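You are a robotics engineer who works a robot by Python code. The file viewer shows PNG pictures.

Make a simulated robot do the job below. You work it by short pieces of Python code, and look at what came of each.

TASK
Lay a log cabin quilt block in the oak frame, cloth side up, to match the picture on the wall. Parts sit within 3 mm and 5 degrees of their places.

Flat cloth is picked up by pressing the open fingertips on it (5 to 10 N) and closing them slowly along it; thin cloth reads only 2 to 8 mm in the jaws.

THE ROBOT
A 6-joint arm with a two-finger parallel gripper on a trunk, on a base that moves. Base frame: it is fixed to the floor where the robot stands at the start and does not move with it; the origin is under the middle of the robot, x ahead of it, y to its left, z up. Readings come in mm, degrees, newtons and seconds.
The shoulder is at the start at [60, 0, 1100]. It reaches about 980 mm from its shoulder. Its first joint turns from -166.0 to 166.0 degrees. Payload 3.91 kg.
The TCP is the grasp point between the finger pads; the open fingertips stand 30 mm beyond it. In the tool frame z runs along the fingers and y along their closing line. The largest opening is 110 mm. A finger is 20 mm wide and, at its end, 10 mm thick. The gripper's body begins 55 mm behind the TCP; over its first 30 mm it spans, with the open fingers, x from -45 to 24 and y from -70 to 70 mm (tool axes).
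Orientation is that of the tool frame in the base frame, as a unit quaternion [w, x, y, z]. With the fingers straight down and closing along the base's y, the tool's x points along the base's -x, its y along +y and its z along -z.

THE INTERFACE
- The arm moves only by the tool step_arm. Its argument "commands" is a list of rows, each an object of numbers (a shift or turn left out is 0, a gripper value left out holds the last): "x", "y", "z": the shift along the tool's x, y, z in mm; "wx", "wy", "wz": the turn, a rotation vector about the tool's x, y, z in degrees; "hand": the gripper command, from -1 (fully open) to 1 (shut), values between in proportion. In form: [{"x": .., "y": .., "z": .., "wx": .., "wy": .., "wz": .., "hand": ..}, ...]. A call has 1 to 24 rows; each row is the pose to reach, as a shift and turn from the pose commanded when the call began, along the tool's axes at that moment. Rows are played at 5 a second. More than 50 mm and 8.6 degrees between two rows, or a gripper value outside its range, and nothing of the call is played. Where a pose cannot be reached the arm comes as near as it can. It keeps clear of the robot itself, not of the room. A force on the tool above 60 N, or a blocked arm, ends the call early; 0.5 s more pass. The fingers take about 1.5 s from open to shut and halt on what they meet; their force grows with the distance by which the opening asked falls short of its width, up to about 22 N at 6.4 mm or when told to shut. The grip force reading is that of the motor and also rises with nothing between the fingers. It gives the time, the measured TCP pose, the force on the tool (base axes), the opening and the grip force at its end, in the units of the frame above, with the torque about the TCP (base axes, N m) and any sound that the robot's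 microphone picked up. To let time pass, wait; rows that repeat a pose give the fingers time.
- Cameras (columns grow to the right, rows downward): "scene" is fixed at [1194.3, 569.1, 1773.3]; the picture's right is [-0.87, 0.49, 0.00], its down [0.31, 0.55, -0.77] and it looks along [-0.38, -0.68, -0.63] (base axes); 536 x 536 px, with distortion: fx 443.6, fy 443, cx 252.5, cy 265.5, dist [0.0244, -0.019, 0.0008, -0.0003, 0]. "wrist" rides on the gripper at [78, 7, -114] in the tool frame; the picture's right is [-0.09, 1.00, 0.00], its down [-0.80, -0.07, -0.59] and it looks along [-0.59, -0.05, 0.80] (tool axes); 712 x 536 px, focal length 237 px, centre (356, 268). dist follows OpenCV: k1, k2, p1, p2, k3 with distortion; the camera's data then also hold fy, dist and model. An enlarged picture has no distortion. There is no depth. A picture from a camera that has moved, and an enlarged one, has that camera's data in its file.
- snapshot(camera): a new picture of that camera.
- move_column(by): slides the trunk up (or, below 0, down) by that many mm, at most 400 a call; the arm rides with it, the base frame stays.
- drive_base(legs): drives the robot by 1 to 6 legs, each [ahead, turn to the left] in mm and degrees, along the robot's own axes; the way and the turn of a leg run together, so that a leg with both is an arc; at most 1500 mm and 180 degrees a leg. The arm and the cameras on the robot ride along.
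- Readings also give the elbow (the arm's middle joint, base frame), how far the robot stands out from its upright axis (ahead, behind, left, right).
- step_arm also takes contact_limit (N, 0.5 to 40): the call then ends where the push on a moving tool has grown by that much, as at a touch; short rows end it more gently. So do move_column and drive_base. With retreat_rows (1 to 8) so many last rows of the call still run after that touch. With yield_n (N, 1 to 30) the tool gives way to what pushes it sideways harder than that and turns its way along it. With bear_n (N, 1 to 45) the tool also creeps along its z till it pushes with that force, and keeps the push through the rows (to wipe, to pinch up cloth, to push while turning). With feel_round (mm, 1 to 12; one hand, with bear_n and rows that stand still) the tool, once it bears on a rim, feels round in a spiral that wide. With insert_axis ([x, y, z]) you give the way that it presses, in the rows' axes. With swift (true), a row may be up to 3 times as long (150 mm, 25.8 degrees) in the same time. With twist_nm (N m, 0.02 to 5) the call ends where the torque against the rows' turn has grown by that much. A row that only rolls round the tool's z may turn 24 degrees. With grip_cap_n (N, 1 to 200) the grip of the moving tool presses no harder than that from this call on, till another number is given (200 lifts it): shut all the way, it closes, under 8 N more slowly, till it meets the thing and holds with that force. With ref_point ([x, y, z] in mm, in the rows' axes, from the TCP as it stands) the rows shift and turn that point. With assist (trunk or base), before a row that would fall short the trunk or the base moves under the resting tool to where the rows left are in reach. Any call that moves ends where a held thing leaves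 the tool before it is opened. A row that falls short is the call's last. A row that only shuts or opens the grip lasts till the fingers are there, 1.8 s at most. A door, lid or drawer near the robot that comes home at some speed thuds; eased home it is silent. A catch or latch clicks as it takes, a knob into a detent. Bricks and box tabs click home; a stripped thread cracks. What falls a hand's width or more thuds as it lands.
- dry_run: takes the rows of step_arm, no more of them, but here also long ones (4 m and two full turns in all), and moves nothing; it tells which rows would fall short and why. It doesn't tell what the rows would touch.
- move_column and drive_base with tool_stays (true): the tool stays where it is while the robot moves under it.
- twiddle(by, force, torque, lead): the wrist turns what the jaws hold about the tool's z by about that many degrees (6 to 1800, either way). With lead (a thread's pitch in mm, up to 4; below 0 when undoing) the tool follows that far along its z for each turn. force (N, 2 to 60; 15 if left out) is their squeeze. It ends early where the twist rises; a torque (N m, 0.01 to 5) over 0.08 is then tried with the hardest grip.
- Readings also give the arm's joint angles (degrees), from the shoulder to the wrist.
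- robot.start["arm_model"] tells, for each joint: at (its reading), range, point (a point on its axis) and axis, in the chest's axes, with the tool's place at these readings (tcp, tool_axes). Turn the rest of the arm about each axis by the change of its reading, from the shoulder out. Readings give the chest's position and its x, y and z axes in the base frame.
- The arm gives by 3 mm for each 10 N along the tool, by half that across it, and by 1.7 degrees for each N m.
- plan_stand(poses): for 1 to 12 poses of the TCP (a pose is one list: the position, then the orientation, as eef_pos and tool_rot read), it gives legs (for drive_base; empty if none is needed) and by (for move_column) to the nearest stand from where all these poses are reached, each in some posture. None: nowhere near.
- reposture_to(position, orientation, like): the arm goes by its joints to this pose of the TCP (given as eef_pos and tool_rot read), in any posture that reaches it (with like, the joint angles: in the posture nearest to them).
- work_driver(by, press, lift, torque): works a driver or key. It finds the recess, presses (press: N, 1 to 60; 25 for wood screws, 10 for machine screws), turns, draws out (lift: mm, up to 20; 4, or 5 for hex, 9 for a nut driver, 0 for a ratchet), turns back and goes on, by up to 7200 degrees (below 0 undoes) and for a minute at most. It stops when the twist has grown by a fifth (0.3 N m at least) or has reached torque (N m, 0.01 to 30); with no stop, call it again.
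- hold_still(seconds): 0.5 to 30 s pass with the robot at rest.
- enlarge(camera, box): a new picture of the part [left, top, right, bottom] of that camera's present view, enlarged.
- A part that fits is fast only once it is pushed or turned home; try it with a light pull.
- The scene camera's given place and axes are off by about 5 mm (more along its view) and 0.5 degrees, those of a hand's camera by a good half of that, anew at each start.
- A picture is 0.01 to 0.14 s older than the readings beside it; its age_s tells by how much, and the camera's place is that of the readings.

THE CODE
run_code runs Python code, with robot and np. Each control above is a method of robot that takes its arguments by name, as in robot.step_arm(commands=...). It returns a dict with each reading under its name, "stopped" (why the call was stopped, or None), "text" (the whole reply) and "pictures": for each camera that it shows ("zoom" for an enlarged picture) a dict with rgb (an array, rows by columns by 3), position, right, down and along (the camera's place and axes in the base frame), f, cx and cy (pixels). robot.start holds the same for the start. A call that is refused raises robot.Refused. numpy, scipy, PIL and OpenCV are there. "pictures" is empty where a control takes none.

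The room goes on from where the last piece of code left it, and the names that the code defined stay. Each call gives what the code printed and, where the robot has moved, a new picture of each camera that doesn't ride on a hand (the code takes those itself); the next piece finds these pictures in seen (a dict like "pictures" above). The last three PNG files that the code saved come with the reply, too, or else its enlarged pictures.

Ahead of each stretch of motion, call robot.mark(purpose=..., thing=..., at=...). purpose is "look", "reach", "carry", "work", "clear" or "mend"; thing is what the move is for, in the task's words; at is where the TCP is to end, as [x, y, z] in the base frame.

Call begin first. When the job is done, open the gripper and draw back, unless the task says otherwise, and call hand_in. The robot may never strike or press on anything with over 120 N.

Request:
begin()

```text
The code runs in /workdir/runs/start0.
time_s: 0.0
eef_pos: [428.7, -27.6, 1118.5]
tool_rot: [0.0, 0.0, 1.0, 0.0]
contact_force: [0.8, -0.1, -0.1]
torque: [-0.01, 0.0, 0.0]
finger_gap: 110.1
grip_force: 0.0
joint angles: [4.2, 0.6, 0.0, 123.5, 0.0, 55.9, -4.2]
elbow: [102.4, -3.7, 1499.3]
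trunk travel left (down, up): [-525.0, 85.0]
robot x, y, heading: [-0.9, 0.9, 0.1]
stands out: [475.0, 260.0, 263.0, 263.0]
chest position: [0.6, 0.4, 1099.1]
chest axes: [[1.0, 0.0, -0.0001], [0.0, 1.0, 0.0], [0.0001, 0.0, 1.0]]
at 0 s; pictures: scene
```

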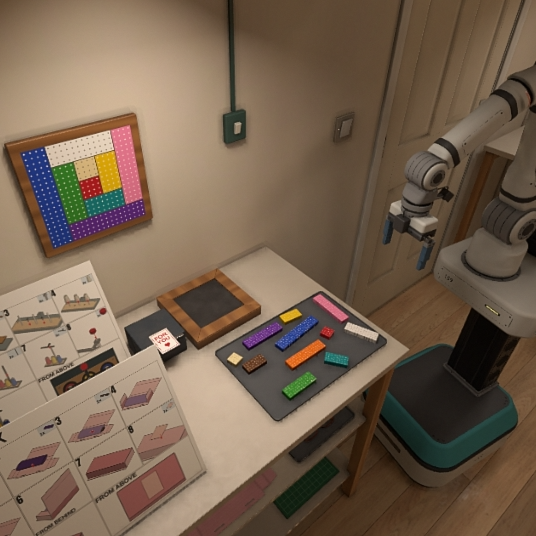

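```python
from PIL import Image
import json
print({k:v for k,v in robot.start.items() if k not in ('pictures',)})
def save(p,name,scale=1):
    im=Image.fromarray(p['rgb'])
    if scale!=1: im=im.resize((int(im.width*scale),int(im.height*scale)),Image.LANCZOS)
    im.save(name)
r=robot.enlarge(camera='scene',box=[0,105,160,265]); Zpic=r['pictures']['zoom']; save(Zpic,'pic.png')
print({k:v for k,v in Zpic.items() if k!='rgb'},Zpic['rgb'].shape)
r=robot.enlarge(camera='scene',box=[210,260,395,445]); Zmat=r['pictures']['zoom']; save(Zmat,'mat.png')
r=robot.snapshot(camera='wrist'); W0=r['pictures']['wrist']; save(W0,'w0.png')
print({k:v for k,v in W0.items() if k!='rgb'})
```

```text
{'stopped': None, 'text': 'time_s: 0.0\neef_pos: [428.7, -27.6, 1118.5]\ntool_rot: [0.0, 0.0, 1.0, 0.0]\ncontact_force: [0.8, -0.1, -0.1]\ntorque: [-0.01, 0.0, 0.0]\nfinger_gap: 110.1\ngrip_force: 0.0\njoint angles: [4.2, 0.6, 0.0, 123.5, 0.0, 55.9, -4.2]\nelbow: [102.4, -3.7, 1499.3]\ntrunk travel left (down, up): [-525.0, 85.0]\nrobot x, y, heading: [-0.9, 0.9, 0.1]\nstands out: [475.0, 260.0, 263.0, 263.0]\nchest position: [0.6, 0.4, 1099.1]\nchest axes: [[1.0, 0.0, -0.0001], [0.0, 1.0, 0.0], [0.0001, 0.0, 1.0]]', 'time_s': 0.0, 'eef_pos': [428.7, -27.6, 1118.5], 'tool_rot': [0.0, 0.0, 1.0, 0.0], 'contact_force': [0.8, -0.1, -0.1], 'torque': [-0.01, 0.0, 0.0], 'finger_gap': 110.1, 'grip_force': 0.0, 'joint angles': [4.2, 0.6, 0.0, 123.5, 0.0, 55.9, -4.2], 'elbow': [102.4, -3.7, 1499.3], 'trunk travel left (down, up)': [-525.0, 85.0], 'robot x, y, heading': [-0.9, 0.9, 0.1], 'stands out': [475.0, 260.0, 263.0, 263.0], 'chest position': [0.6, 0.4, 1099.1], 'chest axes': [[1.0, 0.0, -0.0001], [0.0, 1.0, 0.0], [0.0001, 0.0, 1.0]], 'arm_model': {'at': [4.23, 0.6, 0.0, 123.52, 0.0, 55.87, -4.23],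 'range': [[-164.0, 164.0], [-84.0, 118.0], [0.0, 0.0], [2.0, 147.0], [-164.0, 164.0], [-115.0, 115.0], [-172.0, 172.0]], 'point': [[59.9, 0.0, -159.8], [59.9, 0.0, 0.2], [61.2, -0.1, 120.2], [101.8, -3.1, 399.7], [220.7, -11.9, 364.6], [428.4, -27.3, 223.5], [428.4, -27.3, 153.5]], 'axis': [[0.0001, 0.0, -1.0], [0.0737, 0.9973, 0.0], [0.0, 0.0, 0.0], [0.0737, 0.9973, 0.0], [0.8256, -0.061, -0.561], [0.0737, 0.9973, 0.0], [0.0, 0.0, -1.0]], 'slides': [False, False, False, False, False, False, False], 'tcp': [428.4, -27.3, 18.5], 'tool_axes': [[-1.0, -0.0001, 0.0], [-0.0001, 1.0, 0.0], [0.0, 0.0, -1.0]]}}
{'position': array([1194.3,  569.1, 1773.3]), 'right': array([-0.874 ,  0.4859,  0.    ]), 'down': array([ 0.3071,  0.5525, -0.7749]), 'along': array([-0.3765, -0.6773, -0.6321]), 'f': 1488.1, 'cx': 843.5, 'cy': 537.6, 'age_s': 0.044} (536, 536, 3)
{'position': array([ 350.4,  -20.6, 1232.2]), 'right': array([ 0.088 ,  0.9961, -0.0011]), 'down': array([ 0.8006, -0.0701,  0.5951]), 'along': array([ 0.5927, -0.0534, -0.8036]), 'f': 237.0, 'cx': 356.0, 'cy': 268.0, 'age_s': 0.04}
at 0 s; pictures: pic.png, mat.png, w0.png
```

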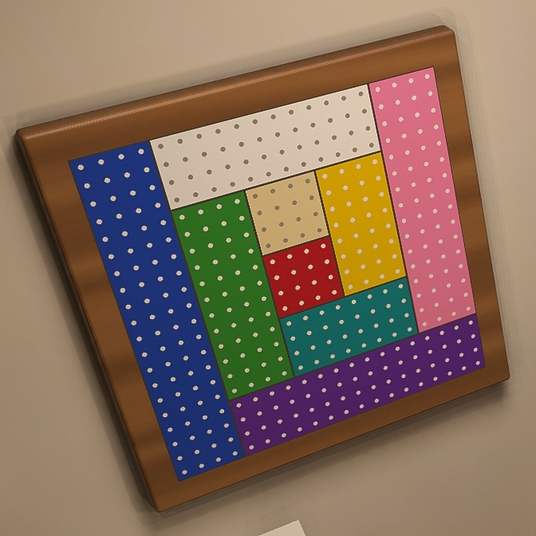

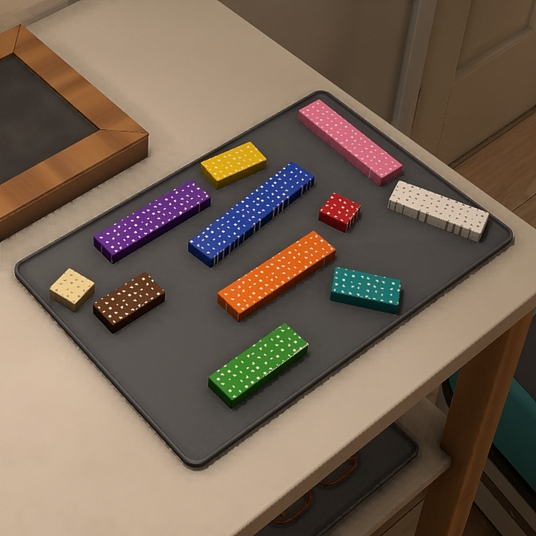

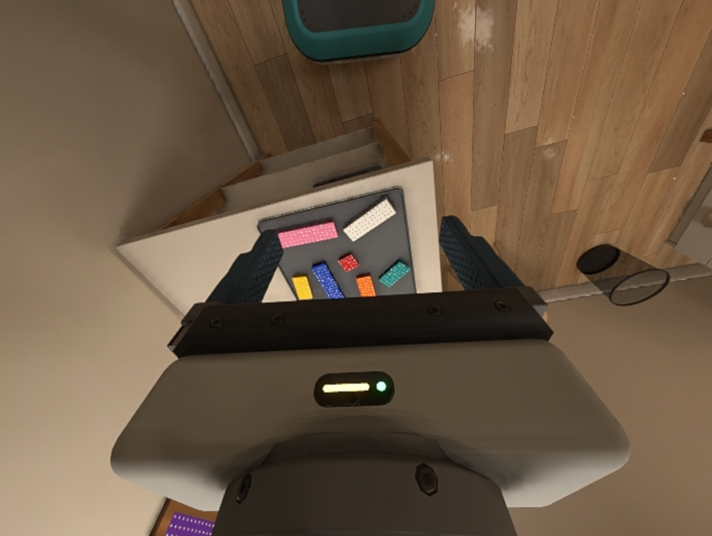

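```python
r=robot.enlarge(camera='scene',box=[150,250,270,370]); Zfr=r['pictures']['zoom']; save(Zfr,'fr.png',2)
r=robot.enlarge(camera='scene',box=[220,295,320,395]); Zm1=r['pictures']['zoom']; save(Zm1,'m1.png',2)
r=robot.enlarge(camera='scene',box=[290,280,390,380]); Zm2=r['pictures']['zoom']; save(Zm2,'m2.png',2)
S0=robot.snapshot(camera='scene')['pictures']['scene']
print({k:v for k,v in S0.items() if k!='rgb'})
```

```text
{'position': array([1194.3,  569.1, 1773.3]), 'right': array([-0.874 ,  0.4859,  0.    ]), 'down': array([ 0.3071,  0.5525, -0.7749]), 'along': array([-0.3765, -0.6773, -0.6321]), 'f': 443.6, 'cx': 252.5, 'cy': 265.5, 'fy': 443.0, 'dist': array([ 0.0244, -0.019 ,  0.0008, -0.0003,  0.    ]), 'model': 'radial', 'age_s': 0.044}
at 0 s; pictures: fr.png, m1.png, m2.png
```

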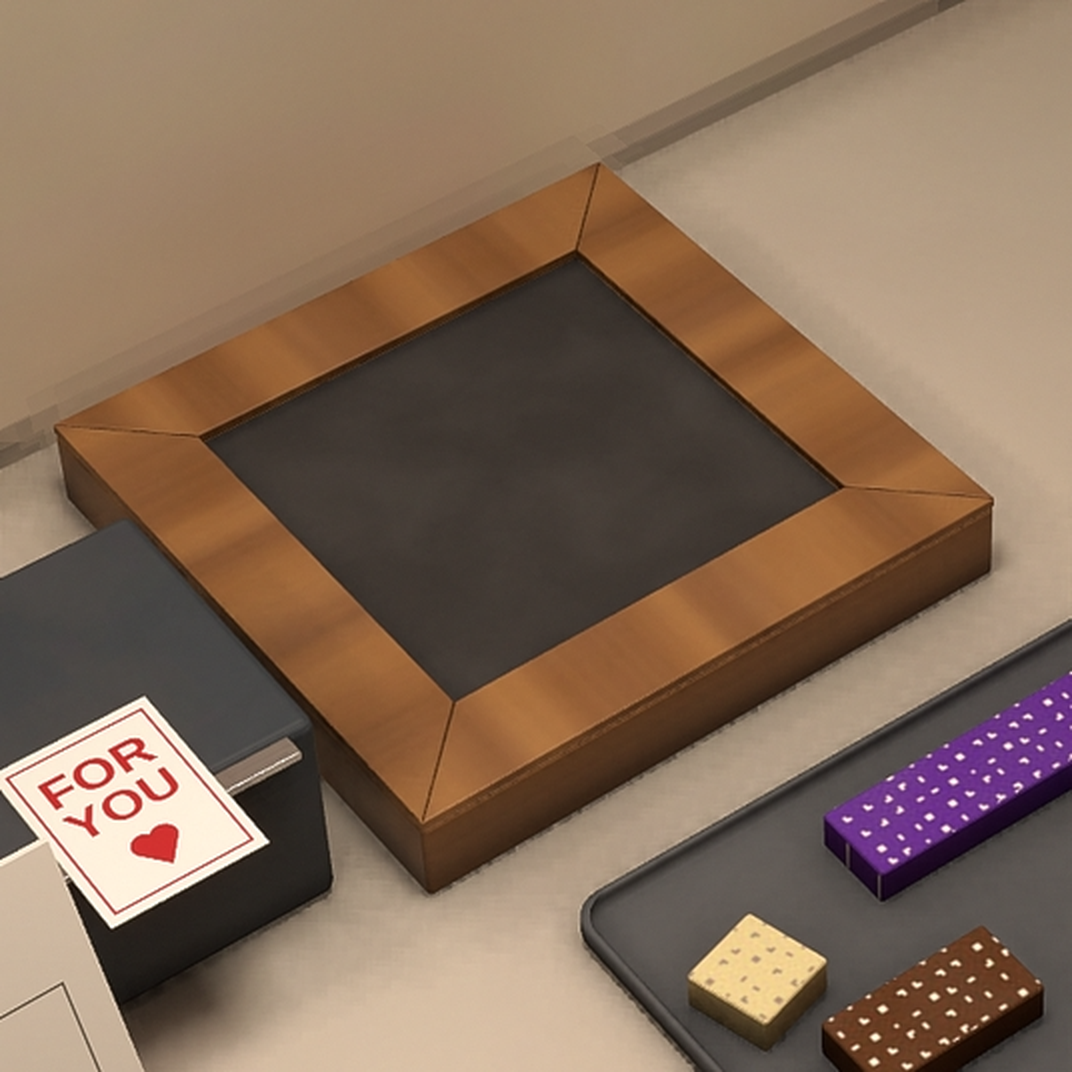

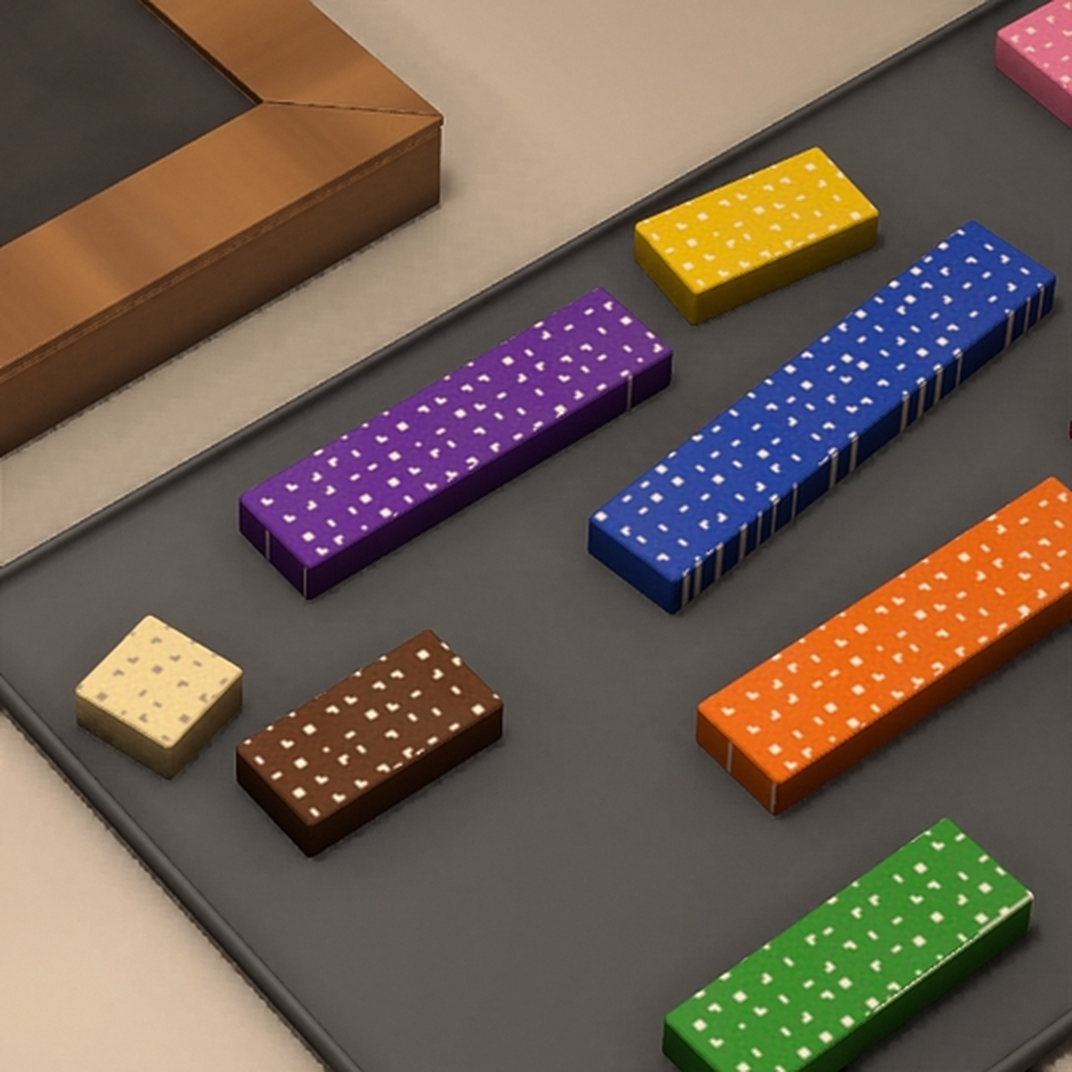

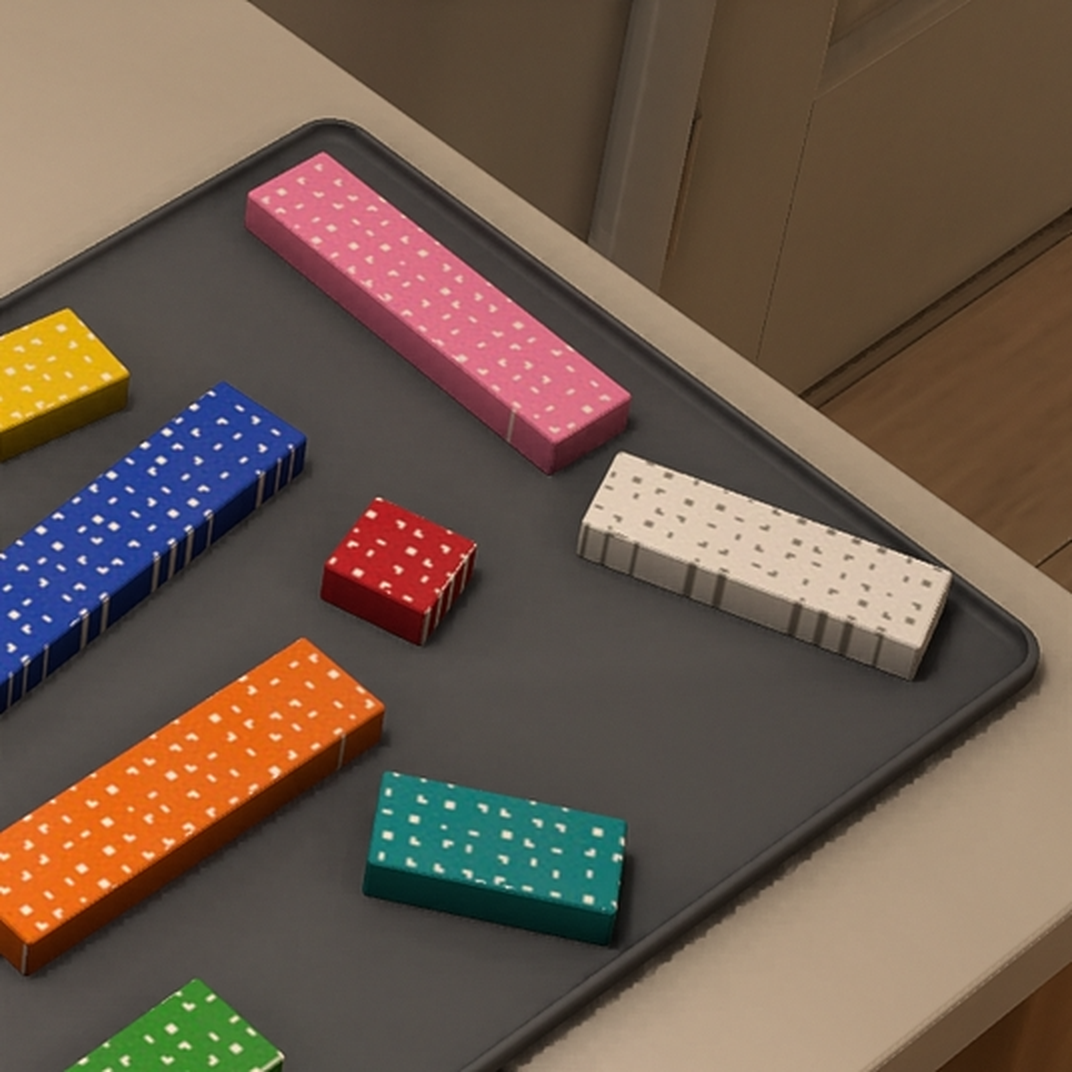

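```python
r=robot.enlarge(camera='wrist',box=[255,175,425,305]); Zw0=r['pictures']['zoom']; save(Zw0,'zw0.png',1.5)
print({k:v for k,v in Zw0.items() if k!='rgb'},Zw0['rgb'].shape)
r=robot.enlarge(camera='scene',box=[130,220,430,520]); Zt=r['pictures']['zoom']; save(Zt,'t.png',2)
import cv2
def ray(p,u,v):
    x=(u-p['cx'])/p['f']; y=(v-p['cy'])/p.get('fy',p['f'])
    if 'dist' in p:
        K=np.eye(3); q=cv2.undistortPoints(np.array([[[x,y]]],float),K,np.array(p['dist'],float))[0,0]; x,y=q
    d=x*np.array(p['right'])+y*np.array(p['down'])+np.array(p['along'])
    return np.array(p['position'],float),d/np.linalg.norm(d)
def onz(p,u,v,z):
    o,d=ray(p,u,v); return o+d*(z-o[2])/d[2]
def proj(p,X):
    X=np.atleast_2d(X)-np.array(p['position']); z=X@np.array(p['along'])
    return np.c_[p['cx']+p['f']*(X@np.array(p['right']))/z,p['cy']+p['f']*(X@np.array(p['down']))/z]
def tri(obs):
    A=np.zeros((3,3));b=np.zeros(3);R=[]
    for p,u,v in obs:
        o,d=ray(p,u,v);M=np.eye(3)-np.outer(d,d);A+=M;b+=M@o;R.append((o,M))
    X=np.linalg.solve(A,b); return X,[round(float(np.linalg.norm(M@(X-o))),2) for o,M in R]
```

```text
{'position': array([ 350.4,  -20.6, 1232.2]), 'right': array([ 0.088 ,  0.9961, -0.0011]), 'down': array([ 0.8006, -0.0701,  0.5951]), 'along': array([ 0.5927, -0.0534, -0.8036]), 'f': 977.2, 'cx': 422.0, 'cy': 383.4, 'age_s': 0.04} (536, 712, 3)
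at 0 s; pictures: zw0.png, t.png
```

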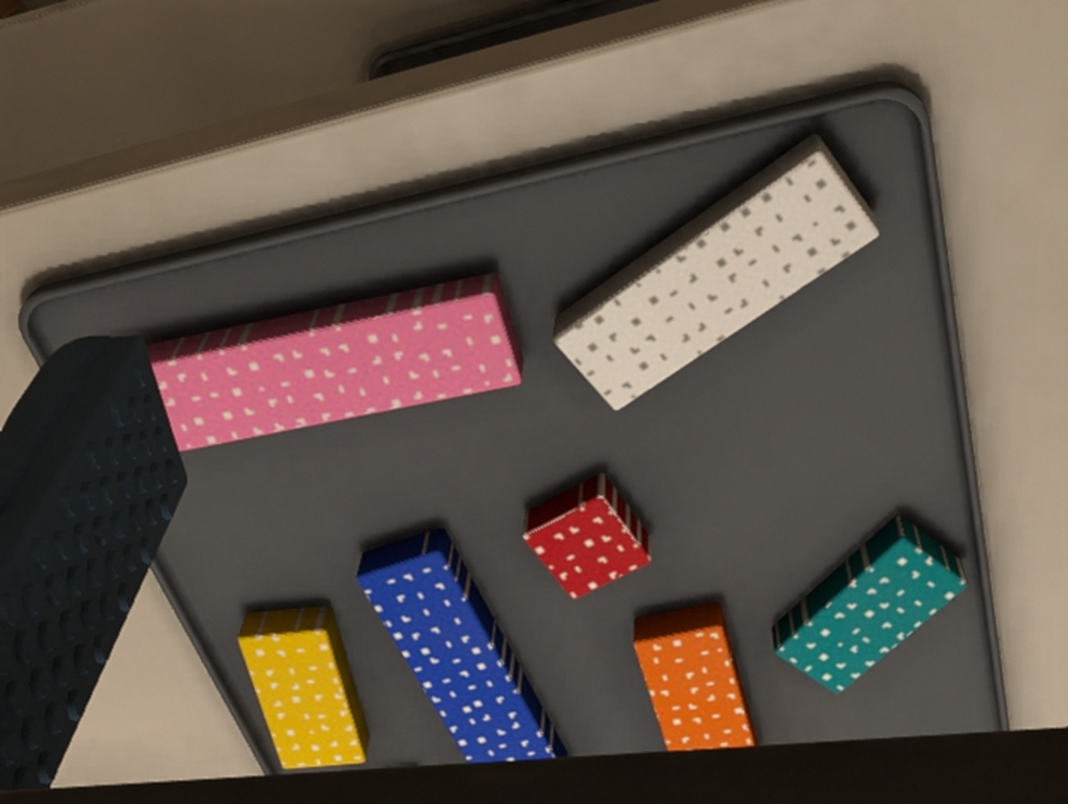

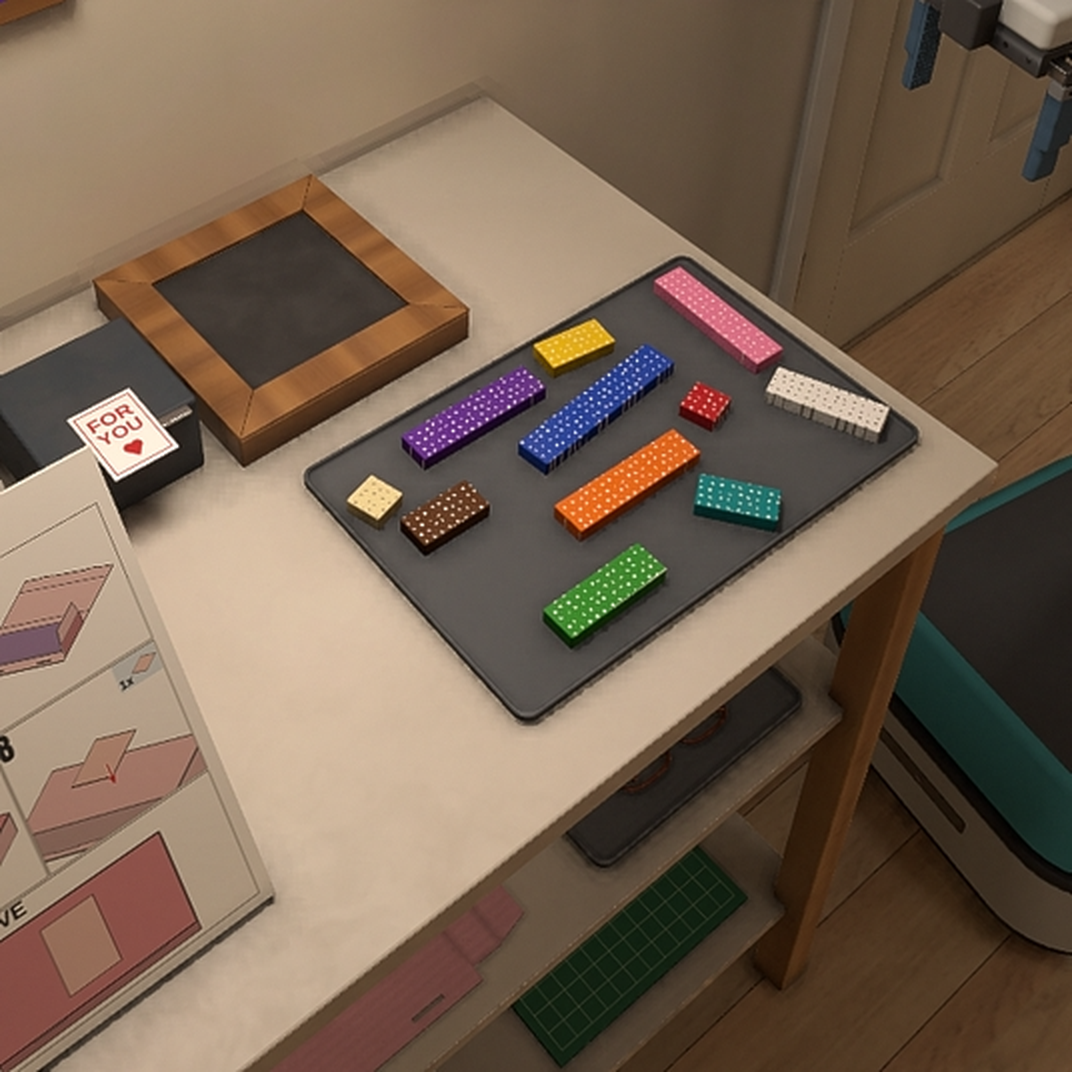

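```python
np.set_printoptions(precision=1,suppress=True,linewidth=160)
def s(uv,k): return ((uv[0]+.5)/k-.5,(uv[1]+.5)/k-.5)
pairs=[((620,452),(555,340)),((951,570),(820,150)),((922,648),(879,234)),((581,524),(618,410)),
((630,395),(497,291)),((553,443),(521,383)),
((477,541),(601,495)),((424,612),(650,562)),((324,568),(577,599)),((377,497),(526,537)),
((385,771),(776,651)),((628,820),(904,533)),((616,911),(966,581)),((367,862),(836,693))]
Xs=[]
for a,b in pairs:
    X,e=tri([(Zm2,*s(a,2)),(Zw0,*s(b,1.5))]); Xs.append(X); print(X,e)
Xs=np.array(Xs)
for i in (0,6,10): print([round(np.linalg.norm(Xs[i+k]-Xs[i+(k+1)%4]),1) for k in range(4)])
```

```text
[539.6 -59.2 861.1] [0.85, 0.85]
[491.5  15.3 861. ] [0.27, 0.27]
[515.8  31.3 860.9] [0.82, 0.82]
[564.1 -43.9 860.6] [0.59, 0.59]
[523.8 -73.9 860.8] [0.22, 0.22]
[552.6 -70.6 860.7] [0.84, 0.84]
[592.  -51.5 862. ] [0.79, 0.79]
[618.4 -38.8 861.8] [0.82, 0.82]
[631.4 -63.4 861.3] [0.59, 0.59]
[605.4 -76.2 862.1] [0.64, 0.64]
[657.9  -1.2 862.1] [0.34, 0.34]
[614.9  39.5 861.3] [0.19, 0.19]
[634.9  59.6 861.4] [0.49, 0.49]
[678.1  18.6 861.5] [0.73, 0.73]
[np.float64(88.6), np.float64(29.1), np.float64(89.3), np.float64(28.9)]
[np.float64(29.2), np.float64(27.8), np.float64(29.0), np.float64(28.1)]
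[np.float64(59.1), np.float64(28.4), np.float64(59.5), np.float64(28.3)]
at 0 s; pictures: none, as the robot has not moved
```

```python
ZT=861.3
top={'white':(Zm2,[(620,452),(951,570),(922,648),(581,524)]),
'pink':(Zm2,[(322,152),(630,395),(553,443),(247,196)]),
'red':(Zm2,[(377,497),(477,541),(424,612),(324,568)]),
'teal':(Zm2,[(385,771),(628,820),(616,911),(367,862)]),
'yellow':(Zm1,[(636,226),(818,147),(879,211),(694,294)]),
'purple':(Zm1,[(240,498),(601,287),(673,351),(308,568)]),
'blue':(Zm1,[(589,519),(972,220),(1056,277),(676,583)]),
'cream':(Zm1,[(76,689),(149,614),(243,670),(170,748)]),
'brown':(Zm1,[(237,748),(428,628),(503,701),(309,826)]),
'green':(Zt,[(544,609),(637,543),(667,568),(573,634)]),
'orange':(Zt,[(556,503),(675,428),(700,450),(580,527)])}
P0={}
for k,(p,c) in top.items():
    X=np.array([onz(p,*s(q,2),ZT) for q in c]); L=[np.linalg.norm(X[i]-X[(i+1)%4]) for i in range(4)]
    d=(X[1]-X[0]+X[2]-X[3]); P0[k]=X
    print(k,X.mean(0),np.array(L),round(np.degrees(np.arctan2(d[1],d[0]))%180,1))
def height(p,a,b,k,z):
    X=onz(p,*s(a,k),z); o,d=ray(p,*s(b,k)); t=((X-o)[:2]@d[:2])/(d[:2]@d[:2]); return (o+t*d)[2]
print('bottoms',height(Zm1,(308,568),(308,600),2,ZT),height(Zm1,(676,583),(676,614),2,ZT),height(Zm2,(616,911),(610,945),2,ZT),height(Zm2,(424,612),(421,644),2,ZT))
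for z in (865,870,875,880):
    I=np.array([onz(Zfr,*s(q,2),z) for q in [(201,437),(577,250),(844,487),(455,702)]])
    O=np.array([onz(Zfr,*s(q,2),z) for q in [(55,426),(600,162),(994,500),(425,823)]])
    print(z,I.mean(0),[round(np.linalg.norm(I[i]-I[(i+1)%4]),1) for i in range(4)],[round(np.linalg.norm(O[i]-O[(i+1)%4]),1) for i in range(4)],'bottom',height(Zfr,(425,823),(430,893),2,z),height(Zfr,(994,500),(991,570),2,z))
    print(I[:,:2].tolist())
print('table',[onz(Zt,*s(q,2),843) for q in [(487,97),(998,466),(245,1071)]])
```

```text
white [527.8 -13.3 861.3] [88.  29.2 89.5 29.2] 123.0
pink [ 546.4 -129.7  861.3] [118.2  29.  117.7  29.2] 97.7
red [611.4 -57.1 861.3] [28.3 29.4 27.9 29.7] 118.4
teal [646.2  29.4 861.3] [59.  28.4 59.3 29. ] 136.3
yellow [ 665.5 -158.2  861.3] [58.7 28.1 59.4 28.4] 1.5
purple [ 771.2 -134.2  861.3] [118.2  28.8 118.6  28.4] 8.6
blue [683.4 -96.6 861.3] [148.3  28.9 147.7  29.1] 15.3
cream [875.7 -98.1 861.3] [28.5 29.  28.9 29.1] 24.9
brown [837.8 -61.7 861.3] [58.5 28.5 59.1 28.5] 9.3
green [773.4  48.2 861.3] [87.4 28.3 86.7 26.9] 9.2
orange [704.2 -25.  861.3] [117.7  26.9 117.9  26.6] 8.0
bottoms 849.2058358376671 849.6500464230018 848.5465836174203 849.333292952115
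865 [ 849.  -320.3  865. ] [np.float64(151.9), np.float64(152.2), np.float64(152.0), np.float64(151.9)] [np.float64(221.3), np.float64(222.2), np.float64(220.6), np.float64(222.1)] bottom 833.2081236230533 832.6491140994362
[[936.6801880110709, -382.55729141097913], [786.9368856037861, -407.95290806044], [761.3342589217265, -257.9469984499583], [911.2424440292465, -232.78706758933174]]
870 [ 850.9 -315.4  870. ] [np.float64(151.0), np.float64(151.3), np.float64(151.2), np.float64(151.1)] [np.float64(220.1), np.float64(221.0), np.float64(219.3), np.float64(220.9)] bottom 838.383131199718 837.8271989056709
[[938.0983307612026, -377.3186186629281], [789.1793336627766, -402.5744377969784], [763.7176440427122, -253.3942790926426], [912.8006161968715, -228.37284834684954]]
875 [ 852.8 -310.5  875. ] [np.float64(150.2), np.float64(150.5), np.float64(150.3), np.float64(150.2)] [np.float64(218.9), np.float64(219.7), np.float64(218.1), np.float64(219.7)] bottom 843.5581387763831 843.0052837119053
[[939.5164735113343, -372.0799459148768], [791.421781721767, -397.19596753351686], [766.1010291636981, -248.8415597353271], [914.3587883644964, -223.9586291043671]]
880 [ 854.8 -305.6  880. ] [np.float64(149.4), np.float64(149.7), np.float64(149.5), np.float64(149.4)] [np.float64(217.7), np.float64(218.5), np.float64(216.9), np.float64(218.5)] bottom 848.7331463530479 848.18336851814
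[[940.9346162614661, -366.84127316682566], [793.6642297807575, -391.8174972700551], [768.4844142846838, -244.2888403780114], [915.9169605321215, -219.5444098618849]]
table [array([ 547.7, -496.1,  843. ]), array([446.6,  89.8, 843. ]), array([1112. ,  204.3,  843. ])]
at 0 s; pictures: none, as the robot has not moved
```

```python
r=robot.enlarge(camera='wrist',box=[90,0,450,270]); Zw1=r['pictures']['zoom']; save(Zw1,'zw1.png',1.5)
r=robot.enlarge(camera='scene',box=[370,130,510,270]); Zg=r['pictures']['zoom']; save(Zg,'g.png',2)
r=robot.enlarge(camera='scene',box=[286,230,536,480]); Zb=r['pictures']['zoom']; save(Zb,'b.png',2)
from scipy.spatial.transform import Rotation as Rot
def Rdown(yaw):  # yaw 0 = start orientation
    return Rot.from_euler('z',yaw,degrees=True).as_matrix()@np.diag([-1.,1,-1])
def quat(R):
    q=Rot.from_matrix(R).as_quat(); return [float(q[3]),float(q[0]),float(q[1]),float(q[2])]
poses=[[912,-300,915]+quat(Rdown(-80)),[862,-370,915]+quat(Rdown(10)),[528,-13,885]+quat(Rdown(33)),[876,-98,885]+quat(Rdown(25)),[546,-130,885]+quat(Rdown(-82))]
print(robot.plan_stand(poses=poses)['text'])
```

```text
legs: [[0.0, -56.3], [270.4, 0.0], [0.0, 56.3]]
by: 0.0
at 0 s; pictures: scene, zw1.png, g.png, b.png
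```

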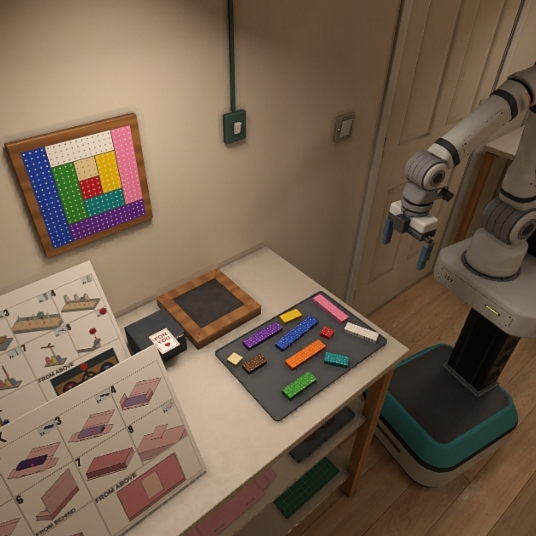

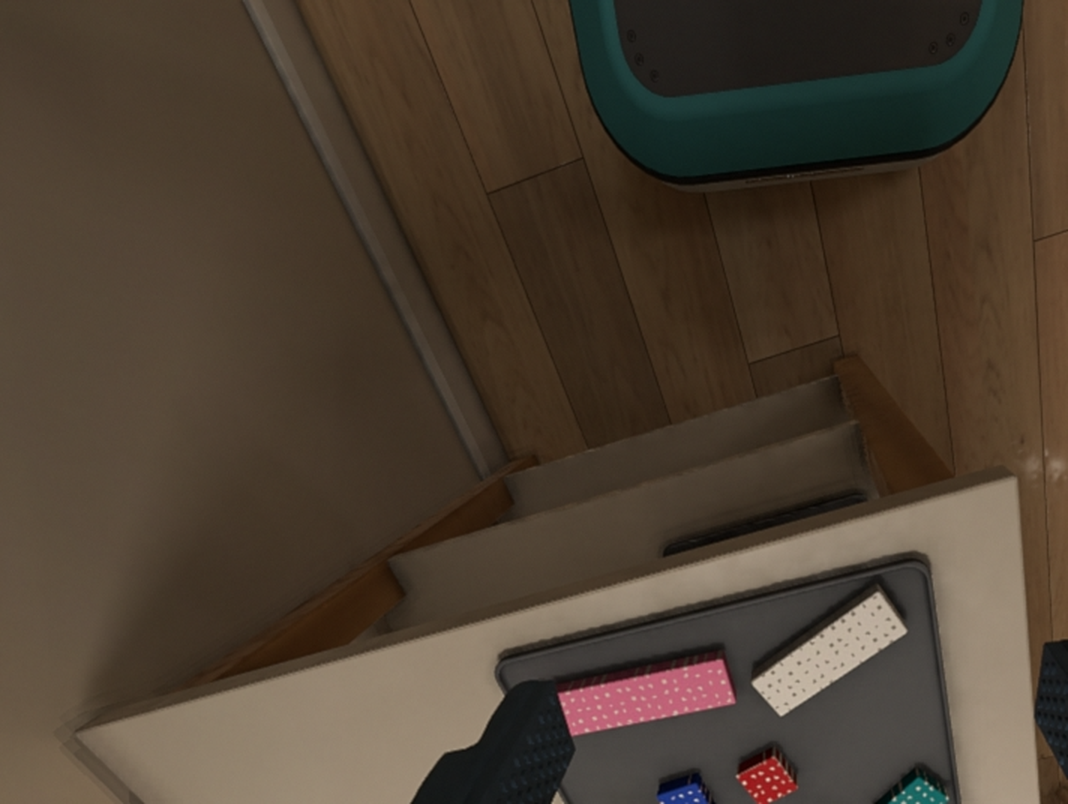

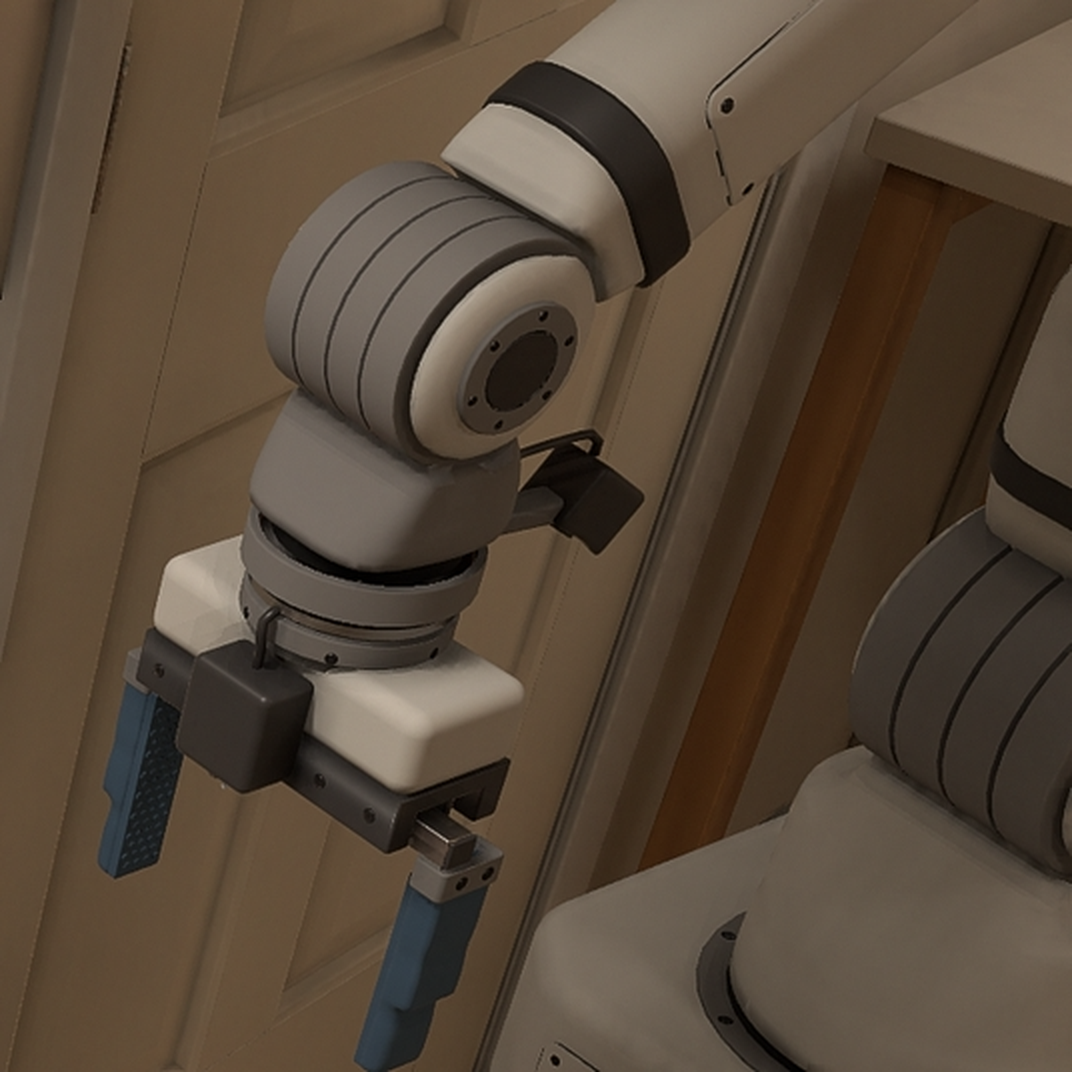

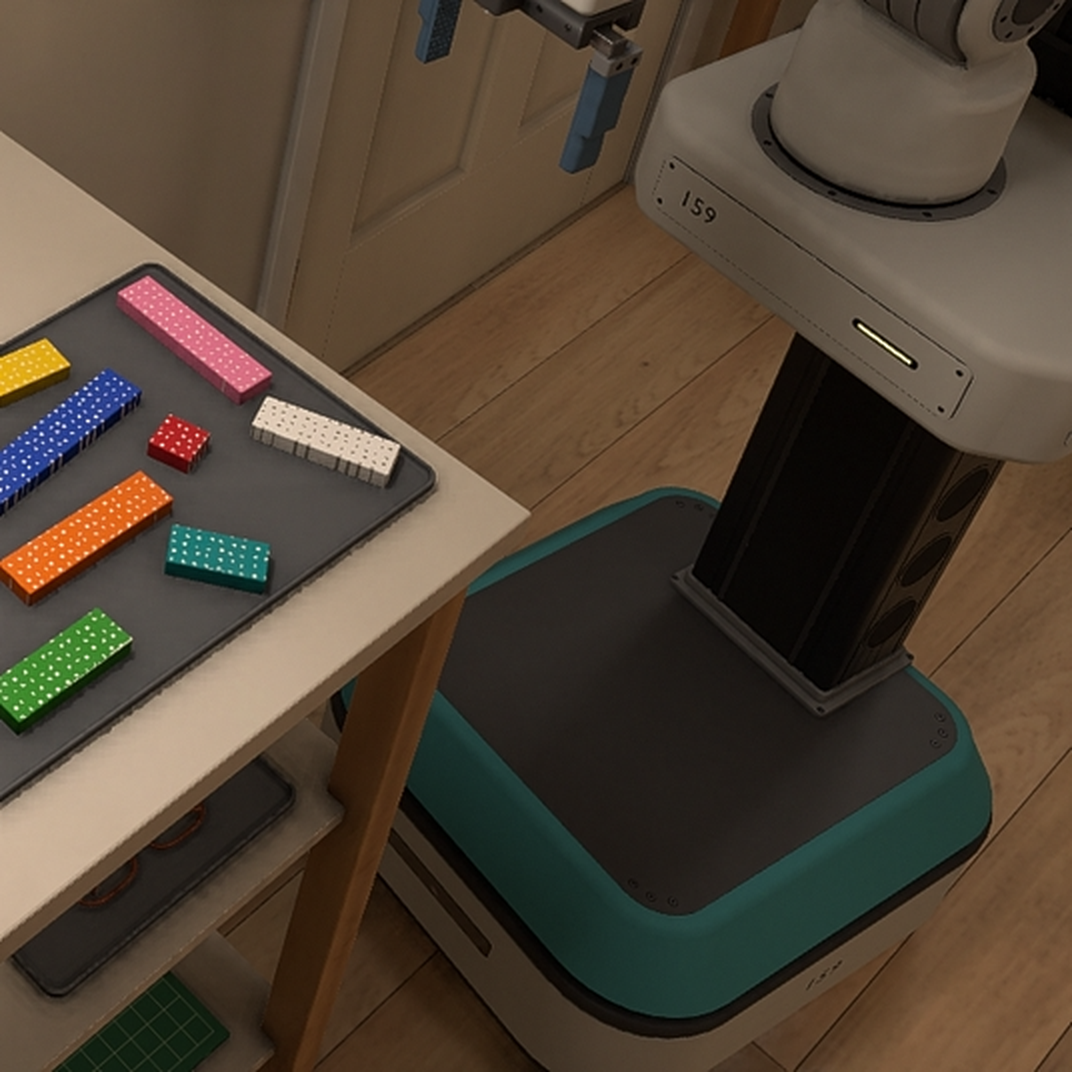

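```python
c1,e=tri([(Zt,*s((998,466),2)),(Zw1,*s((1017,475),1.5))]);print('front corner',c1,e)
c2,e=tri([(Zt,*s((487,97),2)),(Zw1,*s((76,733),1.5))]);print('back corner',c2,e)
th=np.radians(9.7); U=np.array([np.cos(th),np.sin(th),0]); V=np.array([-np.sin(th),np.cos(th),0])
def tv(X): X=np.array(X,float)-np.r_[c1[:2],0]; return np.array([X@U,X@V,X[2]])
print(tv(c2))
print('skirt floor',[tv(onz(Zw1,*s(q,1.5),0)) for q in [(298,0),(510,460)]])
print('skirt top',[tv(onz(Zw1,*s(q,1.5),90)) for q in [(243,0),(482,478)]])
print('legs',[tv(onz(Zw1,*s(q,1.5),0)) for q in [(535,455),(857,354),(835,360)]])
print('base',[onz(Zw1,*s(q,1.5),200) for q in [(571,0),(590,100),(625,155),(675,184),(800,170),(920,156),(985,115),(1015,55),(1023,0)]])
print('robot',tv([0,0,0]))
for k in P0: print(k,tv(P0[k].mean(0)))
print('frame',[tv(onz(Zfr,*s(q,2),877)) for q in [(201,437),(577,250),(844,487),(455,702),(55,426),(600,162),(994,500),(425,823)]])
def onv(p,u,v,vv):
    o,d=ray(p,u,v); t=(vv-tv(o)[1])/(d@V); return tv(o+t*d)
print('pic',[onv(Zpic,*q,-595) for q in [(16,131),(452,27),(510,378),(160,513)]])
print('switch',[onv(S0,*q,-600) for q in [(223,114),(246,110),(246,140),(224,144),(334,117),(355,113),(353,136),(334,142)]])
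print('box',[tv(onz(Zfr,*s(q,2),c1[2])) for q in [(331,890),(120,1003)]],height(Zfr,(331,890),(308,722),2,c1[2]))
```

```text
front corner [444.2  88.8 840.3] [0.41, 0.41]
back corner [ 546.6 -499.   843. ] [1.9, 1.9]
[   2.  -596.6  843. ]
skirt floor [array([-513.1, -590.9,    0. ]), array([   6.5, -590.2,    0. ])]
skirt top [array([-499.1, -613.1,   90. ]), array([   9.8, -607. ,   90. ])]
legs [array([  10. , -547.8,    0. ]), array([  6.3, -20.3,   0. ]), array([  5.4, -53.7,   0. ])]
base [array([ 112.7, -218.8,  200. ]), array([ 184.4, -218.3,  200. ]), array([ 230.1, -191.3,  200. ]), array([ 258.5, -141.4,  200. ]), array([259.1,  -2.1, 200. ]), array([259.3, 129.3, 200. ]), array([232.7, 197.5, 200. ]), array([190.3, 224.7, 200. ]), array([152.3, 228.7, 200. ])]
robot [-452.8  -12.7    0. ]
white [  65.3 -114.7  861.3]
pink [  64.  -232.6  861.3]
red [ 140.2 -171.9  861.3]
teal [189.1 -92.5 861.3]
yellow [ 176.5 -280.7  861.3]
purple [ 284.8 -274.8  861.3]
blue [ 204.6 -223.   861.3]
cream [ 393.8 -256.9  861.3]
brown [ 362.7 -214.6  861.3]
green [317.6 -95.4 861.3]
orange [ 237.2 -156.   861.3]
frame [array([ 411.5, -535.7,  877. ]), array([ 261.7, -535.6,  877. ]), array([ 261.7, -385.4,  877. ]), array([ 411.7, -385.8,  877. ]), array([ 446.2, -570.3,  877. ]), array([ 227.8, -569.7,  877. ]), array([ 227.7, -350.4,  877. ]), array([ 445.4, -351.1,  877. ])]
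pic [array([ 681.8, -595. , 1409. ]), array([ 402.6, -595. , 1405.5]), array([ 403.3, -595. , 1124.7]), array([ 680.4, -595. , 1125. ])]
switch [array([ 158.7, -600. , 1345.6]), array([  82.3, -600. , 1338.8]), array([  83.3, -600. , 1253.9]), array([ 159.7, -600. , 1263.1]), array([-280.6, -600. , 1233.5]), array([-385.2, -600. , 1222.3]), array([-393.1, -600. , 1139.2]), array([-295.9, -600. , 1143.8])]
box [array([ 466.8, -375.3,  840.3]), array([ 538. , -377.8,  840.3])] 914.738559168416
at 0 s; pictures: none, as the robot has not moved
```

```python
def pose(r): 
    q=r['tool_rot']; return np.array(r['eef_pos'],float),Rot.from_quat([q[1],q[2],q[3],q[0]]).as_matrix()
p0,R0=pose(robot.start)
FL0=robot.enlarge(camera='wrist',box=[190,205,320,303])['pictures']['zoom']
FR0=robot.enlarge(camera='wrist',box=[405,200,535,298])['pictures']['zoom']
def overlay(p,polys,name,k=1.5,cols=None):
    im=cv2.resize(p['rgb'],None,fx=k,fy=k,interpolation=cv2.INTER_CUBIC)
    for i,P in enumerate(polys):
        q=(proj(p,P)+.5)*k-.5
        cv2.polylines(im,[np.round(q*16).astype(np.int32)],True,(0,255,0) if cols is None else cols[i],1,cv2.LINE_AA,4)
    Image.fromarray(im).save(name)
def bright(p,g=0.55):
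    q=dict(p); q['rgb']=(255*(p['rgb']/255.)**g).astype(np.uint8); return q
for sg,p,n in ((-1,FL0,'fl.png'),(1,FR0,'frr.png')):
    pol=[p0+np.array([[-10,sg*55,30],[10,sg*55,30],[10,sg*55,-30],[-10,sg*55,-30]])@R0.T,p0+np.array([[10,sg*55,30],[10,sg*65,30],[10,sg*65,0],[10,sg*55,0]])@R0.T]
    overlay(bright(p),pol,n)
def simdrive(legs):
    x=np.array([0.,0,0]);h=0;out=[]
    a=np.linspace(0,2*np.pi,72); B=np.c_[150*np.sign(np.cos(a))+113*np.cos(a),150*np.sign(np.sin(a))+113*np.sin(a),0*a]
    H=np.array([[475,-100,0],[475,45,0]])
    for L,t in legs:
        for i in range(30):
            h+=np.radians(t)/60; x=x+L/30*np.array([np.cos(h),np.sin(h),0]); h+=np.radians(t)/60
            R=Rot.from_euler('z',h).as_matrix()
            b=np.array([tv(q) for q in x+B@R.T]); hh=np.array([tv(q) for q in x+H@R.T])
            out.append([b[:,0].max(),b[:,1].min(),hh[:,1].min()])
    out=np.array(out); print(legs,'end',x,tv(x),np.degrees(h),'base umax',out[:,0].max().round(),'vmin',out[:,1].min().round(),'hand vmin',out[:,2].min().round())
simdrive([[0,-45],[150,0],[60,54.7]])
simdrive([[0,-42],[120,0],[80,51.7]])
simdrive([[0,-45],[130,0],[75,54.7]])
```

```text
[[0, -45], [150, 0], [60, 54.7]] end [ 161.1 -123.6    0. ] [-314.8 -161.6    0. ] 9.700000000000069 base umax -28.0 vmin -472.0 hand vmin -581.0
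[[0, -42], [120, 0], [80, 51.7]] end [ 163.4 -101.8    0. ] [-308.8 -140.5    0. ] 9.699999999999944 base umax -34.0 vmin -447.0 hand vmin -542.0
[[0, -45], [130, 0], [75, 54.7]] end [ 160.7 -113.8    0. ] [-313.5 -151.9    0. ] 9.700000000000069 base umax -34.0 vmin -460.0 hand vmin -564.0
at 0 s; pictures: fl.png, frr.png
```

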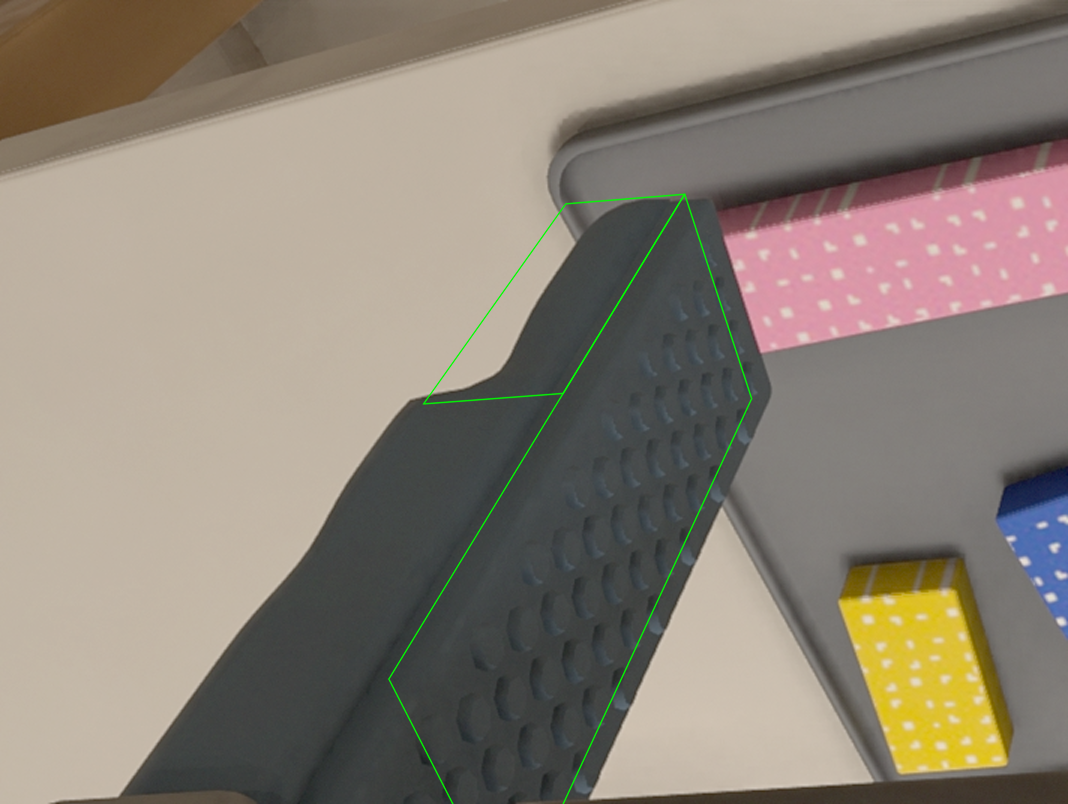

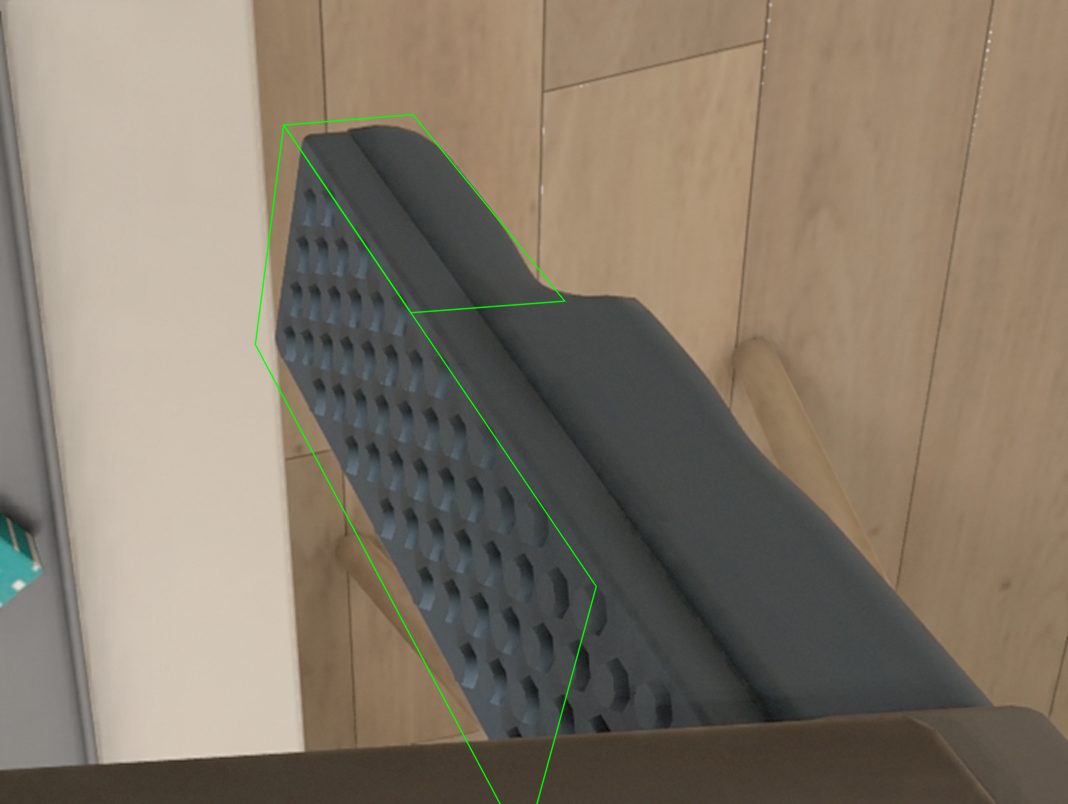

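```python
def zoom(cam,box): return robot.enlarge(camera=cam,box=[int(b) for b in box])['pictures']['zoom']
SREF={n:zoom('scene',b) for n,b in {'frame':[165,255,255,345],'a':[220,310,310,400],'b':[270,285,360,375],'c':[295,305,385,395],'d':[265,330,355,420]}.items()}
robot.mark(purpose='reach',thing='quilt pieces and oak frame (stand at the table)',at=[590,-57,1118])
r=robot.drive_base(legs=[[0,-42],[120,0],[80,51.7]])
print(r['text'])
W1=robot.snapshot(camera='wrist')['pictures']['wrist']; save(W1,'w1.png',1.5)
```

```text
time_s: 6.4
eef_pos: [591.9, -66.9, 1118.0]
tool_rot: [-0.001, -0.083, 0.997, 0.002]
contact_force: [-0.2, -0.1, 0.6]
torque: [-0.01, -0.01, 0.02]
finger_gap: 110.1
grip_force: 0.1
joint angles: [4.3, 0.6, 0.0, 123.5, 0.1, 56.0, -4.4]
elbow: [264.9, -96.0, 1499.6]
trunk travel left (down, up): [-525.0, 85.0]
robot x, y, heading: [167.5, -110.5, 9.8]
stands out: [475.0, 260.0, 263.0, 263.0]
chest position: [164.9, -112.1, 1099.5]
chest axes: [[0.9859, 0.1675, 0.0001], [-0.1675, 0.9859, -0.0001], [-0.0001, 0.0001, 1.0]]
at 6 s; pictures: scene, w1.png
```

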